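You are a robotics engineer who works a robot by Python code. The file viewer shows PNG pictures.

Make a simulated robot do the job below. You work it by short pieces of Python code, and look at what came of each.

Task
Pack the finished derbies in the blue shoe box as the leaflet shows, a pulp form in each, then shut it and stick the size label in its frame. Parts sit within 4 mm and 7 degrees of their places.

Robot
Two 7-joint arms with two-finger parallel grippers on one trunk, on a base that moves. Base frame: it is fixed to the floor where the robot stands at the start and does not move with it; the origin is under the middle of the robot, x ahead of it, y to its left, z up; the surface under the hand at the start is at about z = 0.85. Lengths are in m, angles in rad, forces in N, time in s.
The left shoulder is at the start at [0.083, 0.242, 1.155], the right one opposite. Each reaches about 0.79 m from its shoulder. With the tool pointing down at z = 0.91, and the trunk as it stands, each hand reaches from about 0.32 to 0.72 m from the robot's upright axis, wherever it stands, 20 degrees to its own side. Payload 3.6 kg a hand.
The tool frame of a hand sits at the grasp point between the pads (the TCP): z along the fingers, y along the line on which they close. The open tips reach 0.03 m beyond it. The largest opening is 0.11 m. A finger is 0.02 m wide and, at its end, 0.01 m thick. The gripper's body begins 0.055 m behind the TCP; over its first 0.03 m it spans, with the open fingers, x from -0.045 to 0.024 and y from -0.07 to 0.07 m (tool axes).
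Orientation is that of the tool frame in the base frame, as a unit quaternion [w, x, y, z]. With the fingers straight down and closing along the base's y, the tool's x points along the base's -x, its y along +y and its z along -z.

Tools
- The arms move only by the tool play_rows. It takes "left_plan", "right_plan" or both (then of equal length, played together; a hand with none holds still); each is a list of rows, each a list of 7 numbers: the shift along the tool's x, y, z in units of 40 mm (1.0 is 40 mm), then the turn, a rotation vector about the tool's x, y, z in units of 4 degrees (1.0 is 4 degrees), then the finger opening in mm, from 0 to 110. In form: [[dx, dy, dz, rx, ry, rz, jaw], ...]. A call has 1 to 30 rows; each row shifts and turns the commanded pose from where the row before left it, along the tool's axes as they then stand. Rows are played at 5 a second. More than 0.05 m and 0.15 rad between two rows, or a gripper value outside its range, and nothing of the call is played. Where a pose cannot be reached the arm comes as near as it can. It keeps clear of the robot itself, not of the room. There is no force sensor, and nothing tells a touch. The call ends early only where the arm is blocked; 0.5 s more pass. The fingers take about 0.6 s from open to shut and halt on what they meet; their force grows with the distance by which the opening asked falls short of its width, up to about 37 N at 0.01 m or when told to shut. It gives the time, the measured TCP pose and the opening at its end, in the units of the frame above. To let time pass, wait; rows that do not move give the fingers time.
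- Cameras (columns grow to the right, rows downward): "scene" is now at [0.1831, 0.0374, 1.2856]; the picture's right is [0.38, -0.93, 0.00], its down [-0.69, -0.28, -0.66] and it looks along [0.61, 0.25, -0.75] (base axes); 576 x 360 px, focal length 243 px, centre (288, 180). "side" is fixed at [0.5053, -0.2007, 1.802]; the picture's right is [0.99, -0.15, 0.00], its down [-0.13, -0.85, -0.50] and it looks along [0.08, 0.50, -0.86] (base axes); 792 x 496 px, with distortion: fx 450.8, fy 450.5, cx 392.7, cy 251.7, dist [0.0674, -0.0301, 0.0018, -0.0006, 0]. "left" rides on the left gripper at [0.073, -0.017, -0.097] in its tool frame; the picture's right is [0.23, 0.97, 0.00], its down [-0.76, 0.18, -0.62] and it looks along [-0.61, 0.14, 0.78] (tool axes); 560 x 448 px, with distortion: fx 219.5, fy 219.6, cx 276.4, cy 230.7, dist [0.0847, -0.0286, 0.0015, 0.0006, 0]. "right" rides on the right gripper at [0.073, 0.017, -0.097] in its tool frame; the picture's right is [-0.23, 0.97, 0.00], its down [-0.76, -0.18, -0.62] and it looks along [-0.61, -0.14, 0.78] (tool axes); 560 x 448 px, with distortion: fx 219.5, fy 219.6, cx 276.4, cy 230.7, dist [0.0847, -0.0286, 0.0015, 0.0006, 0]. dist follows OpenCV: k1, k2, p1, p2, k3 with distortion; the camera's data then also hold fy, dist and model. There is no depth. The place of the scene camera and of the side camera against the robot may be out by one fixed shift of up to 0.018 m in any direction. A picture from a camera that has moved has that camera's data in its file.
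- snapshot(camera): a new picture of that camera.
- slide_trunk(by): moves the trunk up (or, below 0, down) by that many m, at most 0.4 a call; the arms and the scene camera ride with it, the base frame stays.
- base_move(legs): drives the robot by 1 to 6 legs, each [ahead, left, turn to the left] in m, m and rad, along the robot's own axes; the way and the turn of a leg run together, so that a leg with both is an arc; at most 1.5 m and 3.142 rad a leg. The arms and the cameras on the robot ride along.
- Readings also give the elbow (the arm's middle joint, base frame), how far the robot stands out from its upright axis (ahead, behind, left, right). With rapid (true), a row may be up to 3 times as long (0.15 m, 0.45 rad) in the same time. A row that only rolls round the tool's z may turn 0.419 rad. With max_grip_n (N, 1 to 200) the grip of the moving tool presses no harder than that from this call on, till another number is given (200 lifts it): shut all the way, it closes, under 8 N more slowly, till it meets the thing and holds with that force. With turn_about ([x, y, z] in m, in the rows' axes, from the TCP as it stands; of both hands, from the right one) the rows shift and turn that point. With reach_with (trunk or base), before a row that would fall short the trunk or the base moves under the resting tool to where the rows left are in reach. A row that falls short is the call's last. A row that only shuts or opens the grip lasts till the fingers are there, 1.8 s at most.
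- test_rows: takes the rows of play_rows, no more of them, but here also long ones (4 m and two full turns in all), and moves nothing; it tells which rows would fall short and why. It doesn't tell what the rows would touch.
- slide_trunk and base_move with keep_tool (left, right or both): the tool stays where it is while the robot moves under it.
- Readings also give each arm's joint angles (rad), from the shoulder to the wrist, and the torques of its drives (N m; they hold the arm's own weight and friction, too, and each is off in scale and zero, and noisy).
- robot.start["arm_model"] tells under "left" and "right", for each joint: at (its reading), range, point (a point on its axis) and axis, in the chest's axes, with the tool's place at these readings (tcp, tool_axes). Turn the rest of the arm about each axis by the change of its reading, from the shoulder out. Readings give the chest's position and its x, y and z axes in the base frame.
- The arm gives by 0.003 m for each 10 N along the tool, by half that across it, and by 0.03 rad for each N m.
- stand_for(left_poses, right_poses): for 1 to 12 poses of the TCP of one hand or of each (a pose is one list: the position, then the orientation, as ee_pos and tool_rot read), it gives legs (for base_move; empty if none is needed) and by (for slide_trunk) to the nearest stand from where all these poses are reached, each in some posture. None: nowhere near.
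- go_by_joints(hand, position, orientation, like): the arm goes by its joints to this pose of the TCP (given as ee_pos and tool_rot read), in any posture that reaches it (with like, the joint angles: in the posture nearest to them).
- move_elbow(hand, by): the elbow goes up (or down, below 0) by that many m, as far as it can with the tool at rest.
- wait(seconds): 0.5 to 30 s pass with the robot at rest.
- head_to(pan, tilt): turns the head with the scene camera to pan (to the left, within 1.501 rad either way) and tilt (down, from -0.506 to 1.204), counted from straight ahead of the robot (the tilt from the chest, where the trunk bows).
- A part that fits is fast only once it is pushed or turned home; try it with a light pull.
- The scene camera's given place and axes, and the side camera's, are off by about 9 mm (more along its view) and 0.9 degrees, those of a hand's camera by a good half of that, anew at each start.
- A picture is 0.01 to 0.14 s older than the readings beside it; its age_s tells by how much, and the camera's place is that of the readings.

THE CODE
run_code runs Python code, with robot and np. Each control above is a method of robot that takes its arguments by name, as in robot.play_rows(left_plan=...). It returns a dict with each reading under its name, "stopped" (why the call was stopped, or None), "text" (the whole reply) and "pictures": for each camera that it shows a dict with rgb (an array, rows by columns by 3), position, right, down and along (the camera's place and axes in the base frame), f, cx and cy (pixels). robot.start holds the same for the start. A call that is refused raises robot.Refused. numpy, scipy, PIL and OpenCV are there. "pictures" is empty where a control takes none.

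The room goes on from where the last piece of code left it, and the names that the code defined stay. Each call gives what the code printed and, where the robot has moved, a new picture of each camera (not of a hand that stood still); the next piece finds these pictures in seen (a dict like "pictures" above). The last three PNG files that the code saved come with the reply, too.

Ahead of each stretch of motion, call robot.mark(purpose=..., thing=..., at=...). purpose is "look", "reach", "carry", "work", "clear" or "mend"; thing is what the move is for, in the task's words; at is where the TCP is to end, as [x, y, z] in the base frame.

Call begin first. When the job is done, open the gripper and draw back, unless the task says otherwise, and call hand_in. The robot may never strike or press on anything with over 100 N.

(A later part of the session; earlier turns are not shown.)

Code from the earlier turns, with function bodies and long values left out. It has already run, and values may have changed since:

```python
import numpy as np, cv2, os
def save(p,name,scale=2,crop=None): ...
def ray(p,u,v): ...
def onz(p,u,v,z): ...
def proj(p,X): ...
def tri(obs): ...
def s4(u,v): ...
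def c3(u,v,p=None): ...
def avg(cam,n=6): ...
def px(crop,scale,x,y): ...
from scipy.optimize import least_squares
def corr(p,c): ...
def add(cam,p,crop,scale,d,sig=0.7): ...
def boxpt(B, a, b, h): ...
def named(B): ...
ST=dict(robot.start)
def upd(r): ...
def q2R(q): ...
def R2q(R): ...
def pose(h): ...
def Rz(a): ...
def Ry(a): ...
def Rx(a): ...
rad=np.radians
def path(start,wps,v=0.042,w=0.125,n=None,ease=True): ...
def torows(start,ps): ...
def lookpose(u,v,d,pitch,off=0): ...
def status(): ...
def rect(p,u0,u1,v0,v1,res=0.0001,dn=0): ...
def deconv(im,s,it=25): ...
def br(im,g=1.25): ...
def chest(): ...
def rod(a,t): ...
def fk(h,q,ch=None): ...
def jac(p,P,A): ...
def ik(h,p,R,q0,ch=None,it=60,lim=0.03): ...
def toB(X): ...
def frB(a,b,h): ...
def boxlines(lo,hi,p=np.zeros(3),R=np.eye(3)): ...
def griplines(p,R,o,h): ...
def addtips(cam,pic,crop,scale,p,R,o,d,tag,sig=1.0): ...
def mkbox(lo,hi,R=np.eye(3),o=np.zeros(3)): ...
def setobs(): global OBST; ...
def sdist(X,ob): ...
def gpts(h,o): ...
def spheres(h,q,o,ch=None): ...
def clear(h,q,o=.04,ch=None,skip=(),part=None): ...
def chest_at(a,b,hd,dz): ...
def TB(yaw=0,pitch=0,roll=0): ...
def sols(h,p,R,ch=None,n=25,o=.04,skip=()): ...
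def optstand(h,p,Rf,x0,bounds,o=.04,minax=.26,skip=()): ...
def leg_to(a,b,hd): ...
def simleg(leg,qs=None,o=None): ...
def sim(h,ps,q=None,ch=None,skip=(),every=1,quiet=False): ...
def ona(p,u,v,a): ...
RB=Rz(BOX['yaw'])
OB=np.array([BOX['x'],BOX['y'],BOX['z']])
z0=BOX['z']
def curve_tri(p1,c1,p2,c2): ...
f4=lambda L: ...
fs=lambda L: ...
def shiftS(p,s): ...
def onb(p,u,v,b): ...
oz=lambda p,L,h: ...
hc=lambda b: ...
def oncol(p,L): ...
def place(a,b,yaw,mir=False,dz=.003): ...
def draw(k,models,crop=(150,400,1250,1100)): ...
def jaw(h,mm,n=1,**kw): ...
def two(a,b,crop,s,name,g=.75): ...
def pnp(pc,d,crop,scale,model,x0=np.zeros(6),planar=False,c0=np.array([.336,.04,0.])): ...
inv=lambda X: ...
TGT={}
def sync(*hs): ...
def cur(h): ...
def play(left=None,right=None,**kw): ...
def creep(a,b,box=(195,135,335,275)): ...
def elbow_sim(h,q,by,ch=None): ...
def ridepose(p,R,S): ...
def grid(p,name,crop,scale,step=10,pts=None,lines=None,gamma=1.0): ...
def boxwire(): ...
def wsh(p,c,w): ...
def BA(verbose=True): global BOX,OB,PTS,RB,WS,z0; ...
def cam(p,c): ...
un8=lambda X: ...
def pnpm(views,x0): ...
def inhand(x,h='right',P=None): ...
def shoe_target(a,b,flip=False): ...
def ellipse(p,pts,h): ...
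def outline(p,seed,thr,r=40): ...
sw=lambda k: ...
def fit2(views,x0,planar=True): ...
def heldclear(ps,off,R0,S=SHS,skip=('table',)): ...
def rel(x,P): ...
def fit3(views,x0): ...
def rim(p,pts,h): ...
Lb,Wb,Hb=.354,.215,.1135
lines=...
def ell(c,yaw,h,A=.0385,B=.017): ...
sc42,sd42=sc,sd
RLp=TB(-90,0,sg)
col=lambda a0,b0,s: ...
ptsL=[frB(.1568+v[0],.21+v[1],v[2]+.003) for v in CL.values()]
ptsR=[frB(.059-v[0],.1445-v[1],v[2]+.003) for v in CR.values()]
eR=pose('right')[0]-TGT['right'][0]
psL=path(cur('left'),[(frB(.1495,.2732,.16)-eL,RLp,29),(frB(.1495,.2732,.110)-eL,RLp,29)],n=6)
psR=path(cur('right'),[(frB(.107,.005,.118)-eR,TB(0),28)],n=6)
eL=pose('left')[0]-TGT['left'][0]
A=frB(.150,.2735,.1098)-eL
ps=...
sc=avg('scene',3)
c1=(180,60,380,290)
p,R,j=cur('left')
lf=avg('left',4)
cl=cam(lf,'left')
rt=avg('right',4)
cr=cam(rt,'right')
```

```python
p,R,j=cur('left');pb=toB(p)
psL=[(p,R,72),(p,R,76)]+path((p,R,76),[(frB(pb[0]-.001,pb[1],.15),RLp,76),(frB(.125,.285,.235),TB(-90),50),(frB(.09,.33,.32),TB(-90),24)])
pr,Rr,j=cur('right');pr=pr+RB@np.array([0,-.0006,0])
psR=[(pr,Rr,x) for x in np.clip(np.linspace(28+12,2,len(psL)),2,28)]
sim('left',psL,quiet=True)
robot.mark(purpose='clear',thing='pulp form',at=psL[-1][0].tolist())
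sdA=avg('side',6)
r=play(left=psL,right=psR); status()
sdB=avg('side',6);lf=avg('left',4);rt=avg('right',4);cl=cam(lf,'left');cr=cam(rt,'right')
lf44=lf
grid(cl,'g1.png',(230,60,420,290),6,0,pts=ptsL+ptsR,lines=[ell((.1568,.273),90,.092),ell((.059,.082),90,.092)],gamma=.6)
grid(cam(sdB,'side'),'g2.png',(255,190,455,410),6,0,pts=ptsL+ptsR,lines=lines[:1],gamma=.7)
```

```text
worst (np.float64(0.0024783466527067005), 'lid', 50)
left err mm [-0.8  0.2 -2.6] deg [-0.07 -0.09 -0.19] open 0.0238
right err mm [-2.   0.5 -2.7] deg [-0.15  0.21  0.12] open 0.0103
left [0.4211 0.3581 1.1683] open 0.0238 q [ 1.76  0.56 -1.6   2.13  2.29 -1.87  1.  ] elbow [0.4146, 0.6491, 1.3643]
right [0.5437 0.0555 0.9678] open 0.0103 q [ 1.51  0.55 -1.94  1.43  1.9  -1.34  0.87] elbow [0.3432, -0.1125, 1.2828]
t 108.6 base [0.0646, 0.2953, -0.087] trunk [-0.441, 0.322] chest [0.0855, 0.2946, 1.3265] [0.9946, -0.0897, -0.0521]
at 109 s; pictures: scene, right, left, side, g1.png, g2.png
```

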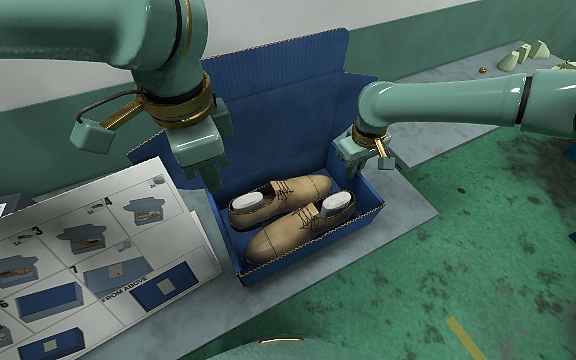

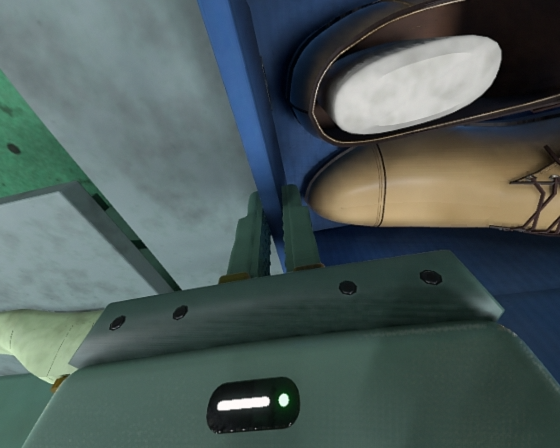

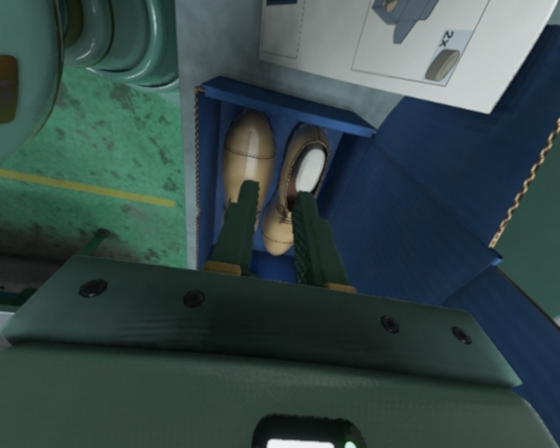

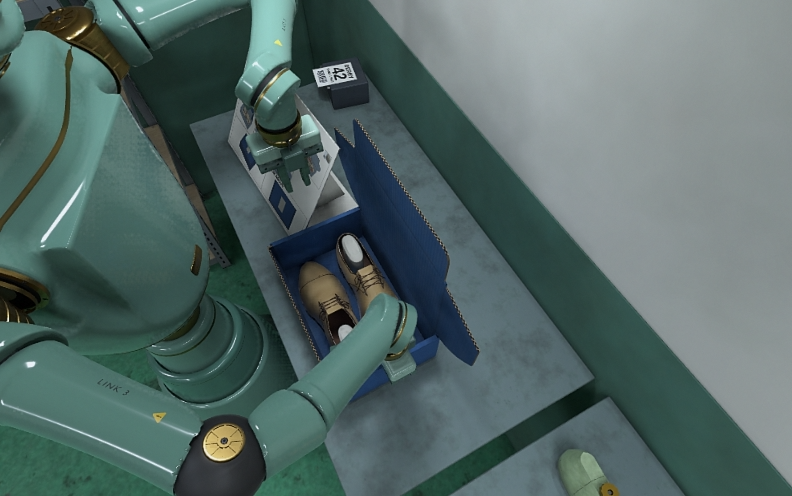

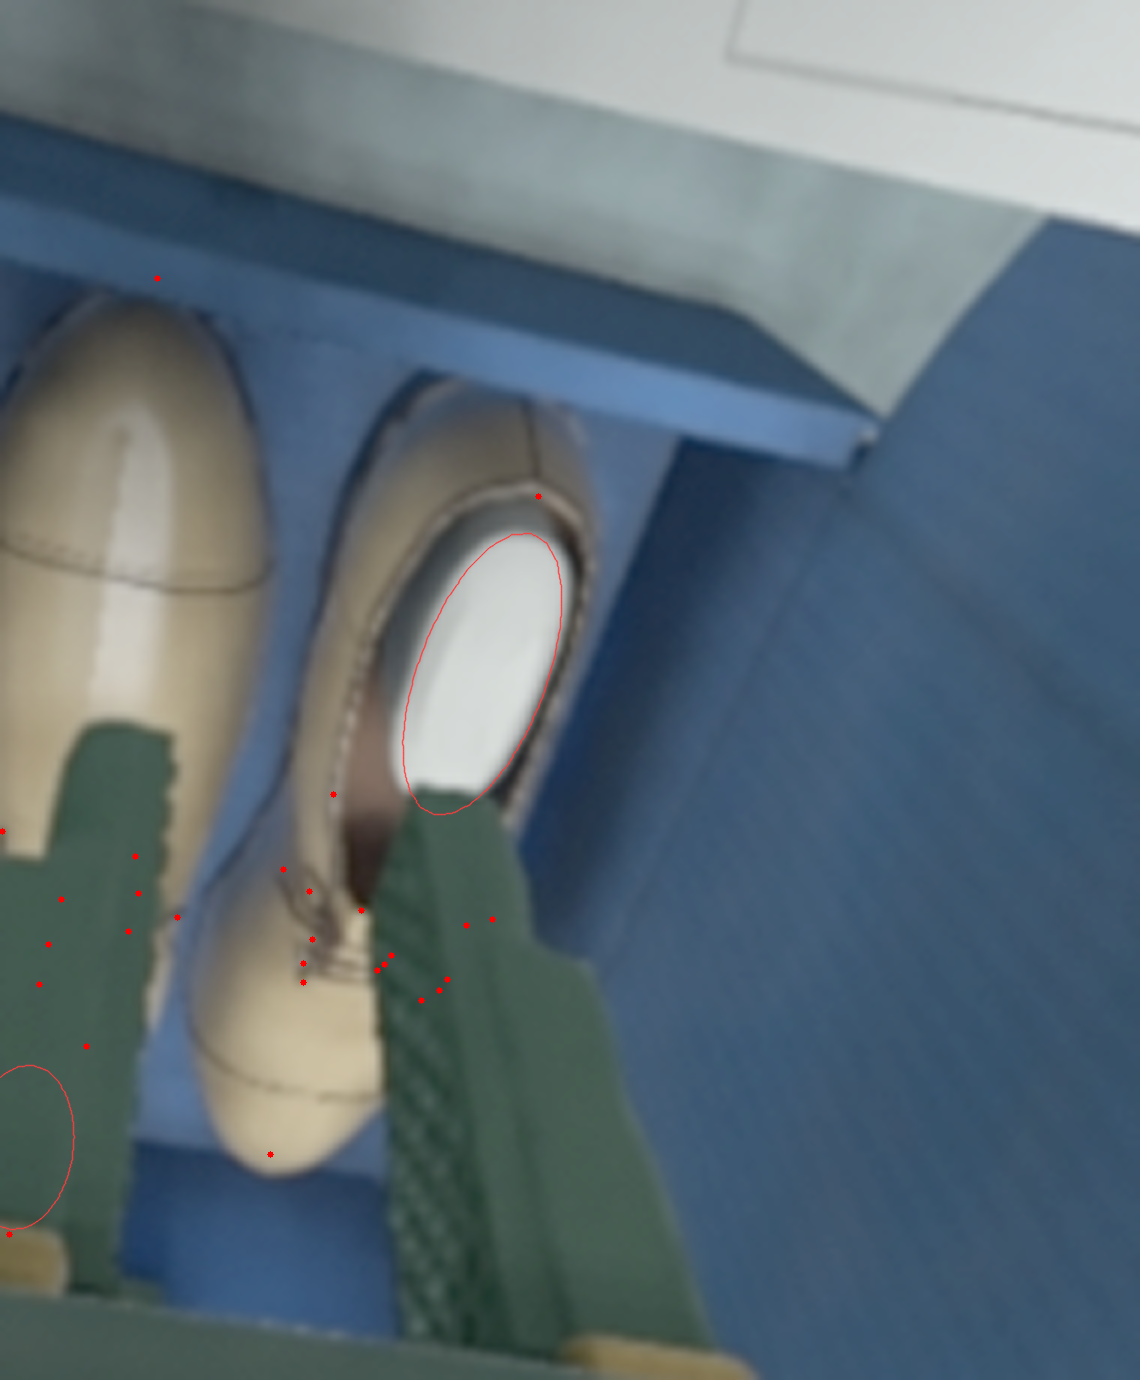

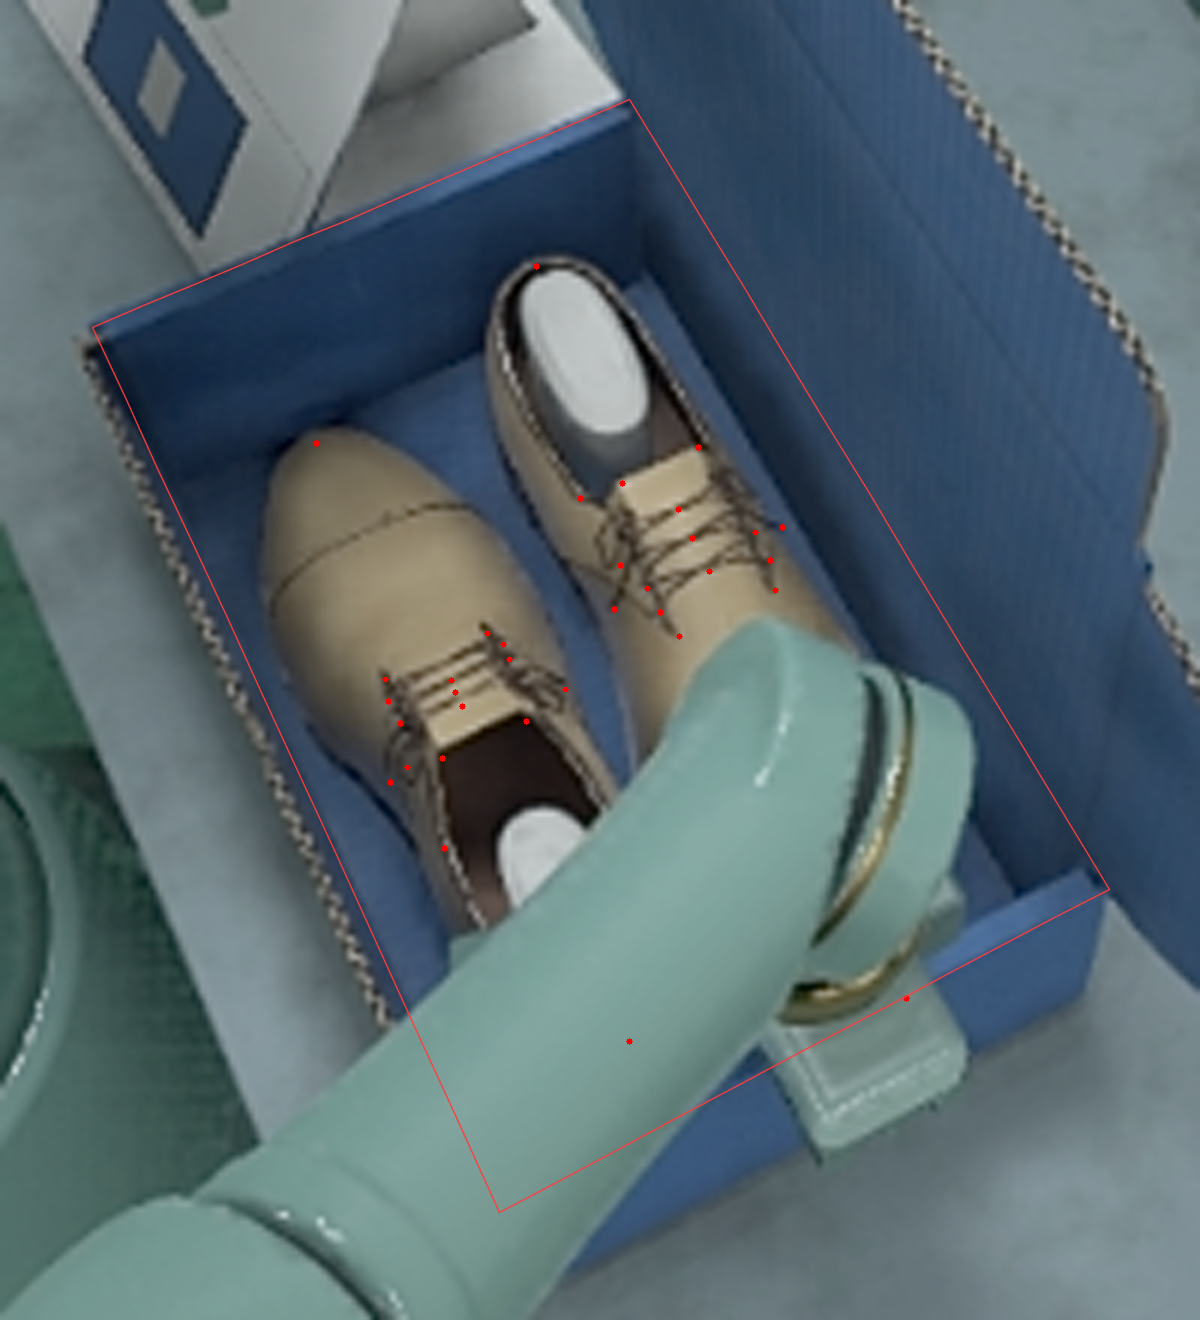

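```python
def shift(a,b,crop):
    g=lambda p:cv2.cvtColor(p['rgb'][crop[1]:crop[3],crop[0]:crop[2]],cv2.COLOR_RGB2GRAY).astype(np.float32)
    A,B=g(a),g(b);W=np.eye(2,3,dtype=np.float32)
    _,W=cv2.findTransformECC(A,B,W,cv2.MOTION_TRANSLATION,(3,200,1e-6),None,3);return W[:,2].round(2)
CRS=[(285,255,335,320),(405,325,450,365),(310,55,372,110)]
print('grip',[shift(sdA,sdB,c) for c in CRS]); tq0=np.array(ST['right_joint torques'])
def force(h,dt):
    x,X,P,A=fk(h,ST[h+'_joint angles']);J=jac(x,P,A)
    return (np.linalg.lstsq(J[:3].T,dt,rcond=None)[0]@RB).round(1)
p,R,j=cur('right')
robot.mark(purpose='work',thing='shoe box',at=(p+RB@[-.012,-.04,0]).tolist())
r=play(right=[(p+RB@[0,-.002,0],R,2),(p+RB@[0,-.004,0],R,2)])
sdC=avg('side',6);print('pull',[shift(sdB,sdC,c) for c in CRS]);print(toB(pose('right')[0]).round(4),ST['robot x, y, heading'],force('right',np.array(ST['right_joint torques'])-tq0))
```

```text
grip [array([0.92, 0.77], dtype=float32), array([-0.  ,  0.19], dtype=float32), array([-0.06,  0.02], dtype=float32)]
right err mm [-1.6  4.3 -1.9] deg [0.3  0.28 0.12] open 0.0103
pull [array([0.02, 0.07], dtype=float32), array([0.63, 0.51], dtype=float32), array([0., 0.], dtype=float32)]
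[0.1083 0.0039 0.1177] [0.0646, 0.2955, -0.085] [ 2.5 -5.4 -1.6]
at 109 s; pictures: scene, side
```

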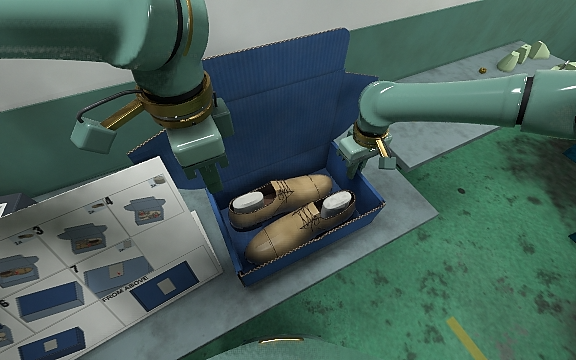

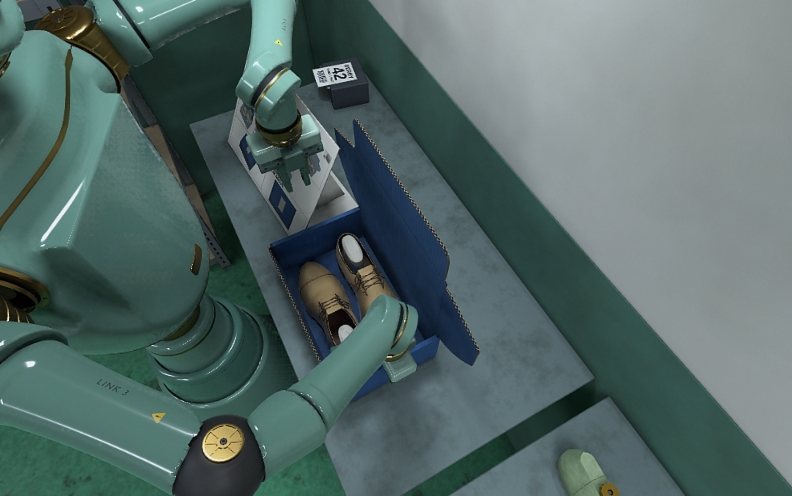

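```python
CRS=[(262,232,292,280),(452,315,490,372),(400,180,455,262),(330,385,385,410),(310,55,372,110)]
for nm,a,b in [('42->A',sd42,sdA),('A->B',sdA,sdB),('B->C',sdB,sdC)]: print(nm,[shift(a,b,c).tolist() for c in CRS])
```

```text
Traceback (most recent call last):
  File "code83", line 2, in <module>
    for nm,a,b in [('42->A',sd42,sdA),('A->B',sdA,sdB),('B->C',sdB,sdC)]: print(nm,[shift(a,b,c).tolist() for c in CRS])
                                                                                    ~~~~~^^^^^^^
  File "code82", line 4, in shift
    _,W=cv2.findTransformECC(A,B,W,cv2.MOTION_TRANSLATION,(3,200,1e-6),None,3);return W[:,2].round(2)
        ~~~~~~~~~~~~~~~~~~~~^^^^^^^^^^^^^^^^^^^^^^^^^^^^^^^^^^^^^^^^^^^^^^^^^^
cv2.error: OpenCV(4.12.0) /io/opencv/modules/video/src/ecc.cpp:589: error: (-7:Iterations do not converge) The algorithm stopped before its convergence. The correlation is going to be minimized. Images may be uncorrelated or non-overlapped in function 'findTransformECC'
at 109 s; pictures: none, as the robot has not moved
```

```python
def sh(a,b,c):
    try: return [round(float(x),2) for x in shift(a,b,c)]
    except Exception: return None
for nm,a,b in [('42->A',sd42,sdA),('A->B',sdA,sdB),('B->C',sdB,sdC)]: print(nm,[sh(a,b,c) for c in CRS])
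```

```text
42->A [[-0.06, -0.02], [-0.01, -0.11], [0.07, -0.0], None, [0.51, 0.9]]
A->B [[-0.14, -0.46], [-0.02, -0.03], [-0.04, -0.06], [0.62, -0.03], [-0.06, 0.02]]
B->C [[-0.01, 0.05], [0.12, -0.01], [0.1, 0.03], [1.43, -0.65], [0.0, 0.0]]
at 109 s; pictures: none, as the robot has not moved
```

```python
p,R,j=cur('right')
r=play(right=[(p+RB@[0,-.0025,0],R,2),(p+RB@[0,-.005,0],R,2)])
sdD=avg('side',6);print('pull',[sh(sdC,sdD,c) for c in CRS]);print(toB(pose('right')[0]).round(4),ST['robot x, y, heading'],force('right',np.array(ST['right_joint torques'])-tq0))
```

```text
right err mm [-2.   4.7 -1.7] deg [0.3  0.28 0.12] open 0.0103
pull [[0.49, 1.77], [1.74, 2.25], [-0.96, -1.37], [0.88, 2.04], [0.0, 0.0]]
[ 0.108  -0.0007  0.1179] [0.0646, 0.2954, -0.085] [ 0.6 -6.8 -3.1]
at 110 s; pictures: scene, right, side
```

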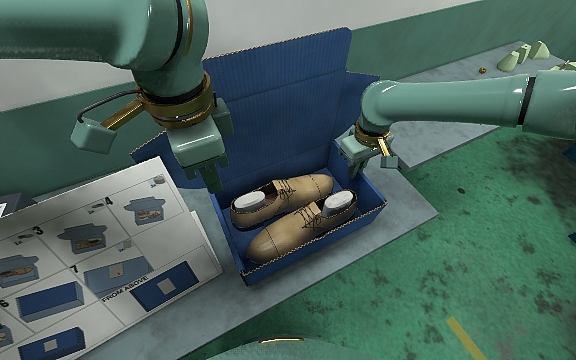

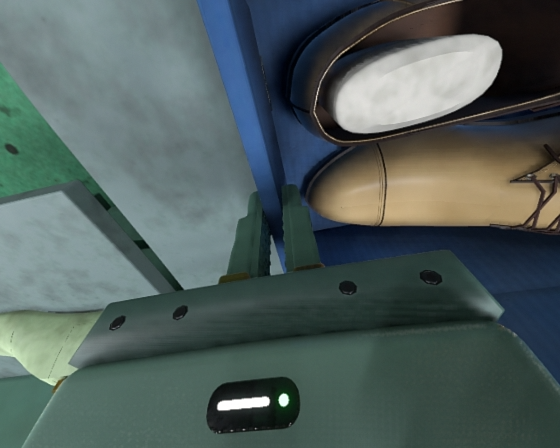

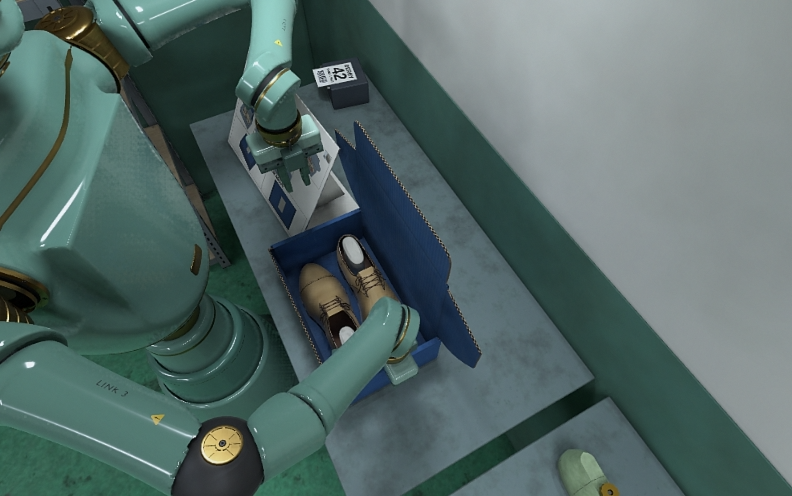

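```python
p,R,j=cur('right')
ps=path((p,R,2),[(p+RB@[-.0115,-.0333,0],Rz(rad(-5.3))@R,2)],n=6)
robot.mark(purpose='work',thing='shoe box',at=ps[-1][0].tolist())
r=play(right=ps);print(toB(pose('right')[0]).round(4),force('right',np.array(ST['right_joint torques'])-tq0))
sd45=avg('side',6);sc45=avg('scene',6);lf45=avg('left',4);rt45=avg('right',4)
def boxlines(da=0,db=0,dy=0):
    c=np.array([.1075,.177,0]);Q=Rz(rad(dy))
    T=lambda a,b,h:frB(*(Q@(np.array([a,b,h])-c)+c+[da,db,0]))
    Ls=[[(0,0,Hb),(Wb,0,Hb),(Wb,0,0),(0,0,0),(0,Lb,0),(Wb,Lb,0),(Wb,Lb,Hb),(0,Lb,Hb)],[(-.0055,.005,Hb),(-.0055,Lb-.005,Hb)],
        [(.213,.012,.315),(.213,-.089,.2805)],[(.213,.342,.315),(.213,.4436,.2805)],[(.213,.012,.323),(.213,.342,.323)],[(.213,.035,.41),(.213,.32,.41)]]
    return [[T(*x) for x in L] for L in Ls]
BL=boxlines(.004,-.04,-5)
grid(cam(sd45,'side'),'g1.png',(255,110,520,440),4,0,lines=BL,gamma=.7)
grid(cam(sc45,'scene'),'g2.png',(120,10,440,300),5,0,lines=BL,gamma=.7)
grid(cam(lf45,'left'),'g3.png',(170,0,560,300),4,0,lines=BL[:1]+BL[3:4],gamma=.7)
```

```text
right err mm [-2.8  2.7 -1.5] deg [0.19 0.37 0.79] open 0.0103
[ 0.0952 -0.0356  0.1181] [ 2.9 -6.8 -1.6]
at 112 s; pictures: scene, right, side, g1.png, g2.png, g3.png
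```

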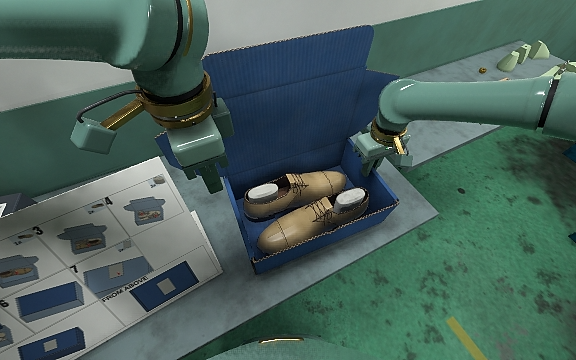

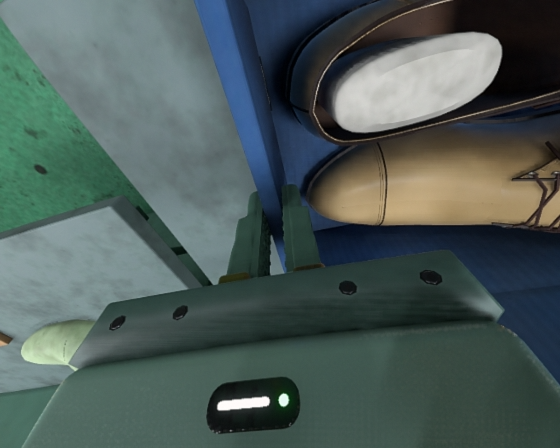

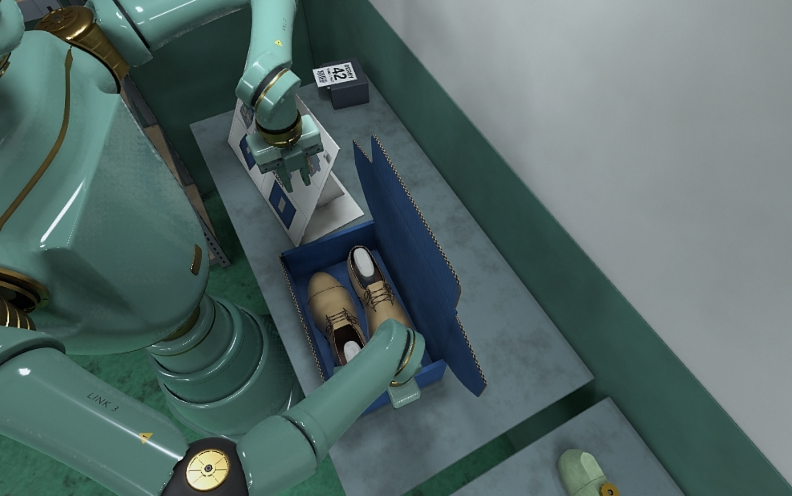

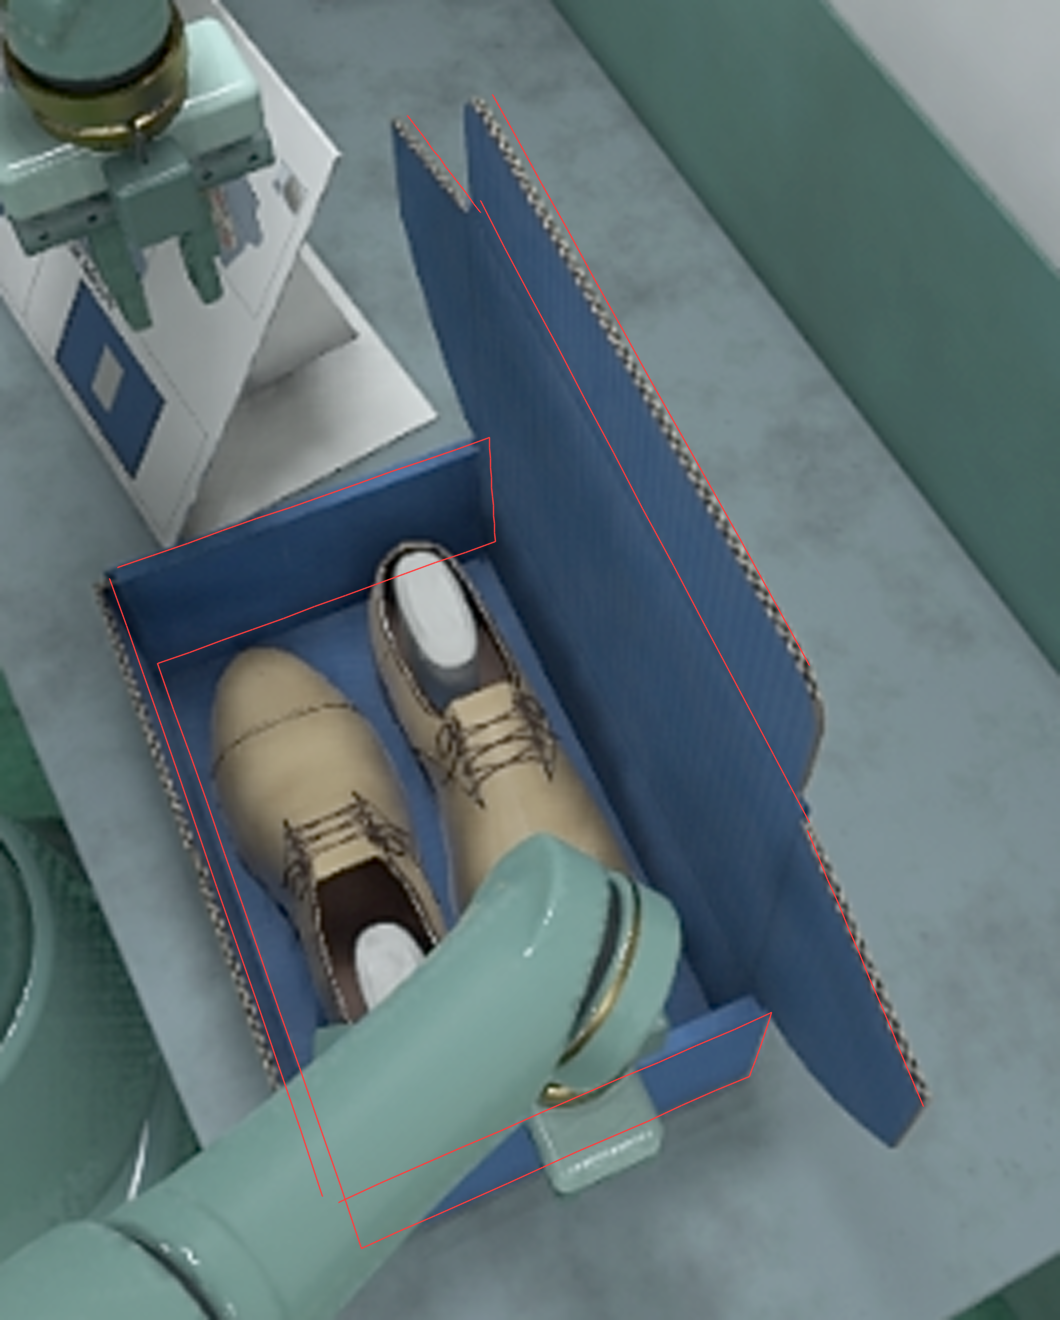

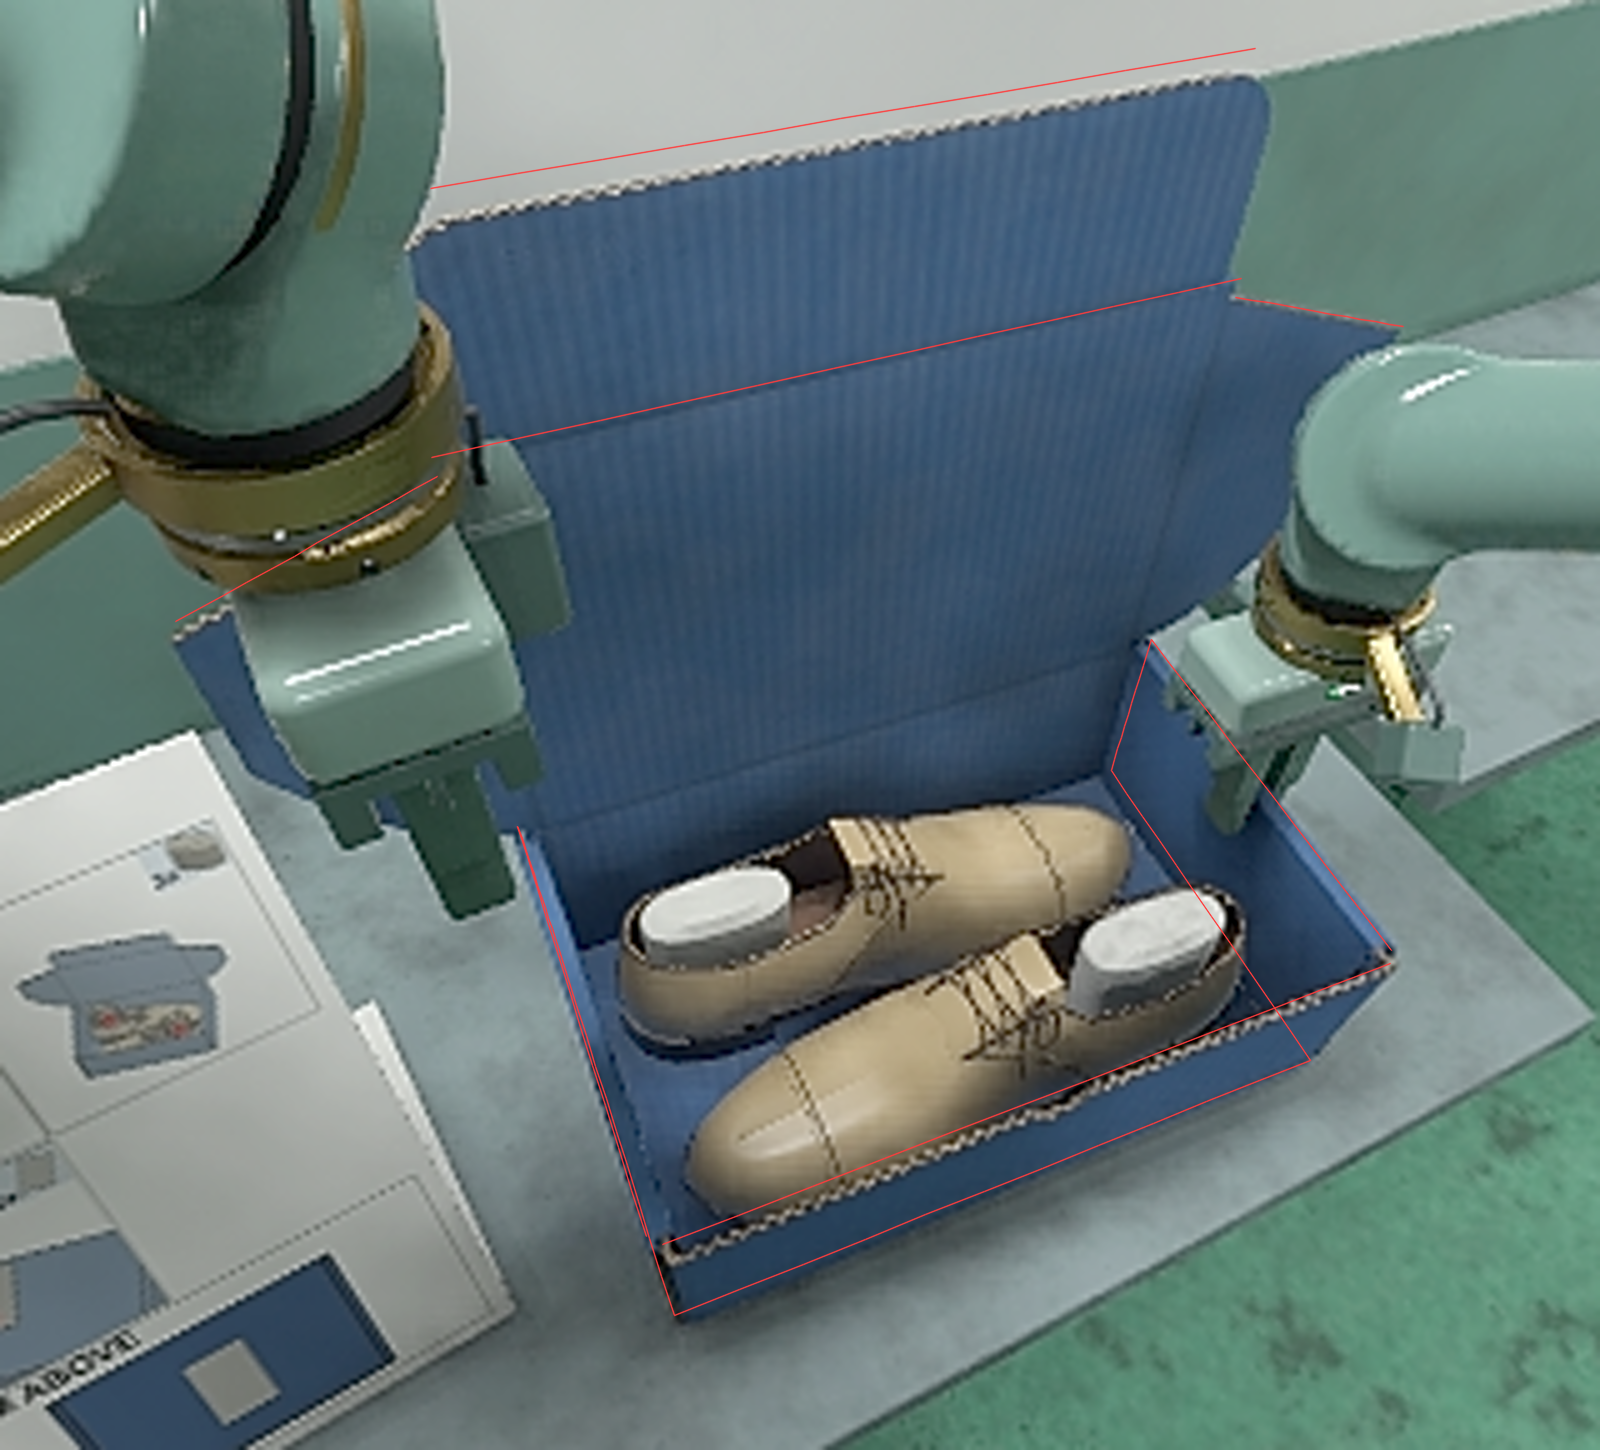

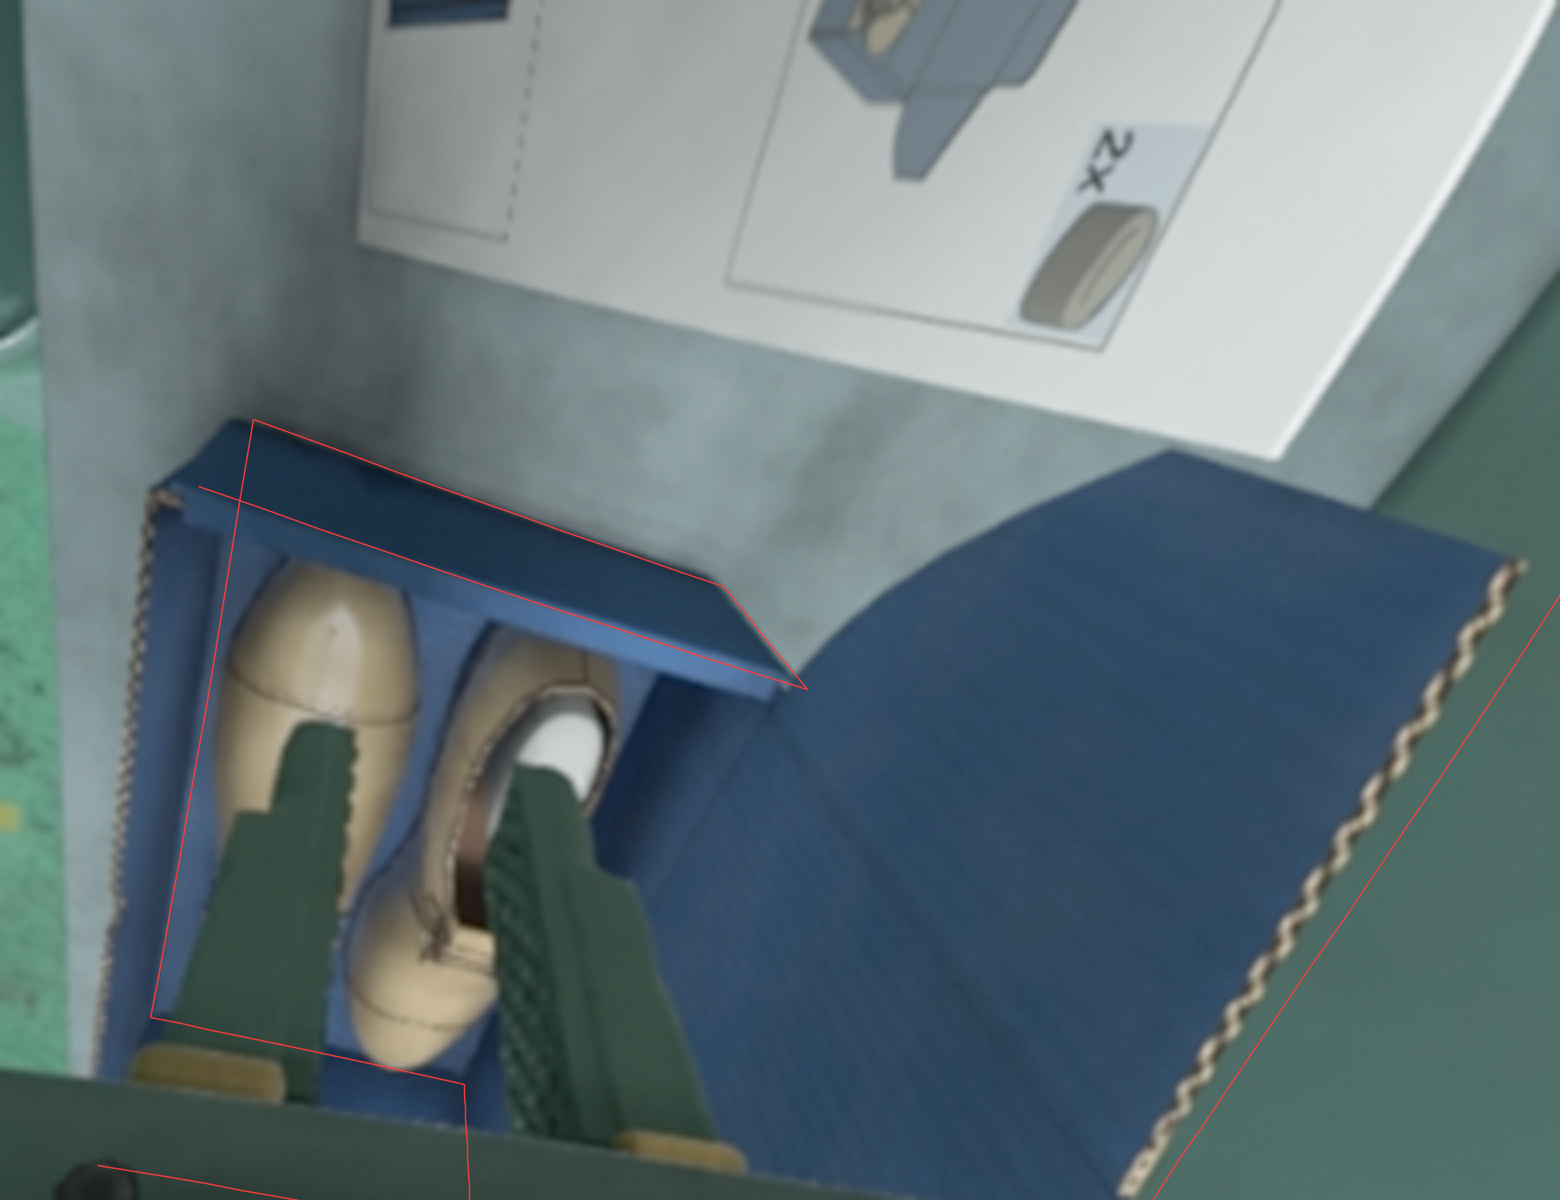

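```python
OB0,RB0,YAW0=OB.copy(),RB.copy(),float(BOX['yaw']);OBST0=dict(OBST)
cL,cD,cS=cam(lf45,'left'),cam(sd45,'side'),cam(sc45,'scene')
kL,kD,kS=((170,0,560,300),4),((255,110,520,440),4),((120,10,440,300),5)
def MP(s):
    al,wr,ht,hb,hr=s
    return dict(FLb=(0,Lb,0),FRb=(0,0,0),BLb=(Wb,Lb,0),BRb=(Wb,0,0),BRt=(Wb,0,Hb),LiF=(.0042,Lb-.0105,Hb),LiB=(.2108,Lb-.0105,Hb),RiB=(.2108,.0105,Hb),
      wLt=(al,Lb+wr,ht),wLb=(al,Lb+wr,hb),wLr=(al,Lb-.012,hr),wRt=(al,-wr,ht),wRb=(al,-wr,hb),wRr=(al,.012,hr))
obs=[(cL,kL,dict(FLb=(238,420),BLb=(715,580),wLt=(1520,562),wLb=(1172,450),LiF=(185,522),LiB=(770,702))),
     (cD,kD,dict(wLt=(397,120),wLr=(470,208),wRt=(927,1100),wRb=(893,1147),wRr=(808,822),BRt=(772,1013),BRb=(750,1078),RiB=(752,997))),
     (cS,kS,dict(wLt=(175,637),wRr=(1235,297),FRb=(1312,1062),FLb=(680,1325)))]
def f(x):
    M=MP(x[3:]);c=np.array([.1075,.177,0]);Q=Rz(x[2]);out=[]
    for pc,k,d in obs:
        X=np.array([OB0+RB0@(Q@(np.array(M[n])-c)+c+[x[0],x[1],0]) for n in d]);out.append((proj(pc,X)-[px(*k,*d[n]) for n in d]).ravel())
    return np.concatenate(out)
res=least_squares(f,[.004,-.04,-.08,.213,.0896,.28,.235,.315],loss='soft_l1',x_scale=.001);print(res.x.round(4),np.degrees(res.x[2]),res.fun.round(1))
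def setbox(da,db,dy):
    """re-base the box frame: centre moved by (da,db) and turned dy from the first pose"""
    global OB,RB
    c=np.array([.1075,.177,0]);Q=Rz(dy);t=c+[da,db,0]-Q@c
    OB=OB0+RB0@t;RB=RB0@Q;BOX['yaw']=YAW0+dy
    for k in('leaf','leafbase','table','table2','wall','disp','last','shelf'):
        cc,R,e=OBST0[k];OBST[k]=(Q.T@(cc-t),Q.T@R,e)
fr0=lambda a,b,h:OB0+RB0@np.array([a,b,h]); to0=lambda X:(np.array(X)-OB0)@RB0
setbox(*res.x[:3]);DB=res.x[:3].copy()
print('leaf corner',toB(fr0(.203,.4,.2651)).round(4),'right TCP',toB(pose('right')[0]).round(4))
for nm,xy in[('tuckL',(440,225)),('tuckR',(1235,77)),('tuck side R',(1268,110)),('tuck side R2',(1236,270)),('crease',(800,378)),('hinge',(800,750))]: print(nm,ona(cS,*px(*kS,*xy),.213).round(4))
for nm,xy in[('tuck top',(650,400)),('tuck side',(823,720))]: print(nm,ona(cD,*px(*kD,*xy),.2135).round(4))
for xy in[(800,670),(880,598),(950,550),(1060,497),(1172,450)]: print('wing edge',ona(cL,*px(*kL,*xy),.2125).round(4))
```

```text
[ 0.001  -0.0397 -0.0714  0.2145  0.0894  0.2772  0.2008  0.3165] -4.0904192653591425 [-0.  -0.5 -0.4 -0.5  0.2  0.3  0.   0.1  0.8  0.8 -0.4  0.6 -0.2  0.3  0.1  0.5 -0.2  0.3  0.   0.4 -0.   0.2 -0.7 -1.  -0.7 -1.4 -0.3 -1.2  0.2  0.5 -0.7
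 -0.9  0.1 -0.6  0.2  0.2]
leaf corner [0.183  0.4457 0.2651] right TCP [0.1065 0.0036 0.1181]
tuckL [0.213  0.3184 0.4018]
tuckR [0.213  0.0393 0.402 ]
tuck side R [0.213  0.0206 0.3884]
tuck side R2 [0.213  0.0143 0.3273]
crease [0.213  0.2047 0.3243]
hinge [0.213  0.2076 0.1143]
tuck top [0.2135 0.1569 0.4048]
tuck side [0.2135 0.0189 0.3944]
wing edge [0.2125 0.3587 0.1172]
wing edge [0.2125 0.3902 0.1366]
wing edge [0.2125 0.4094 0.1543]
wing edge [0.2125 0.4292 0.1813]
wing edge [0.2125 0.4434 0.2034]
at 112 s; pictures: none, as the robot has not moved
```

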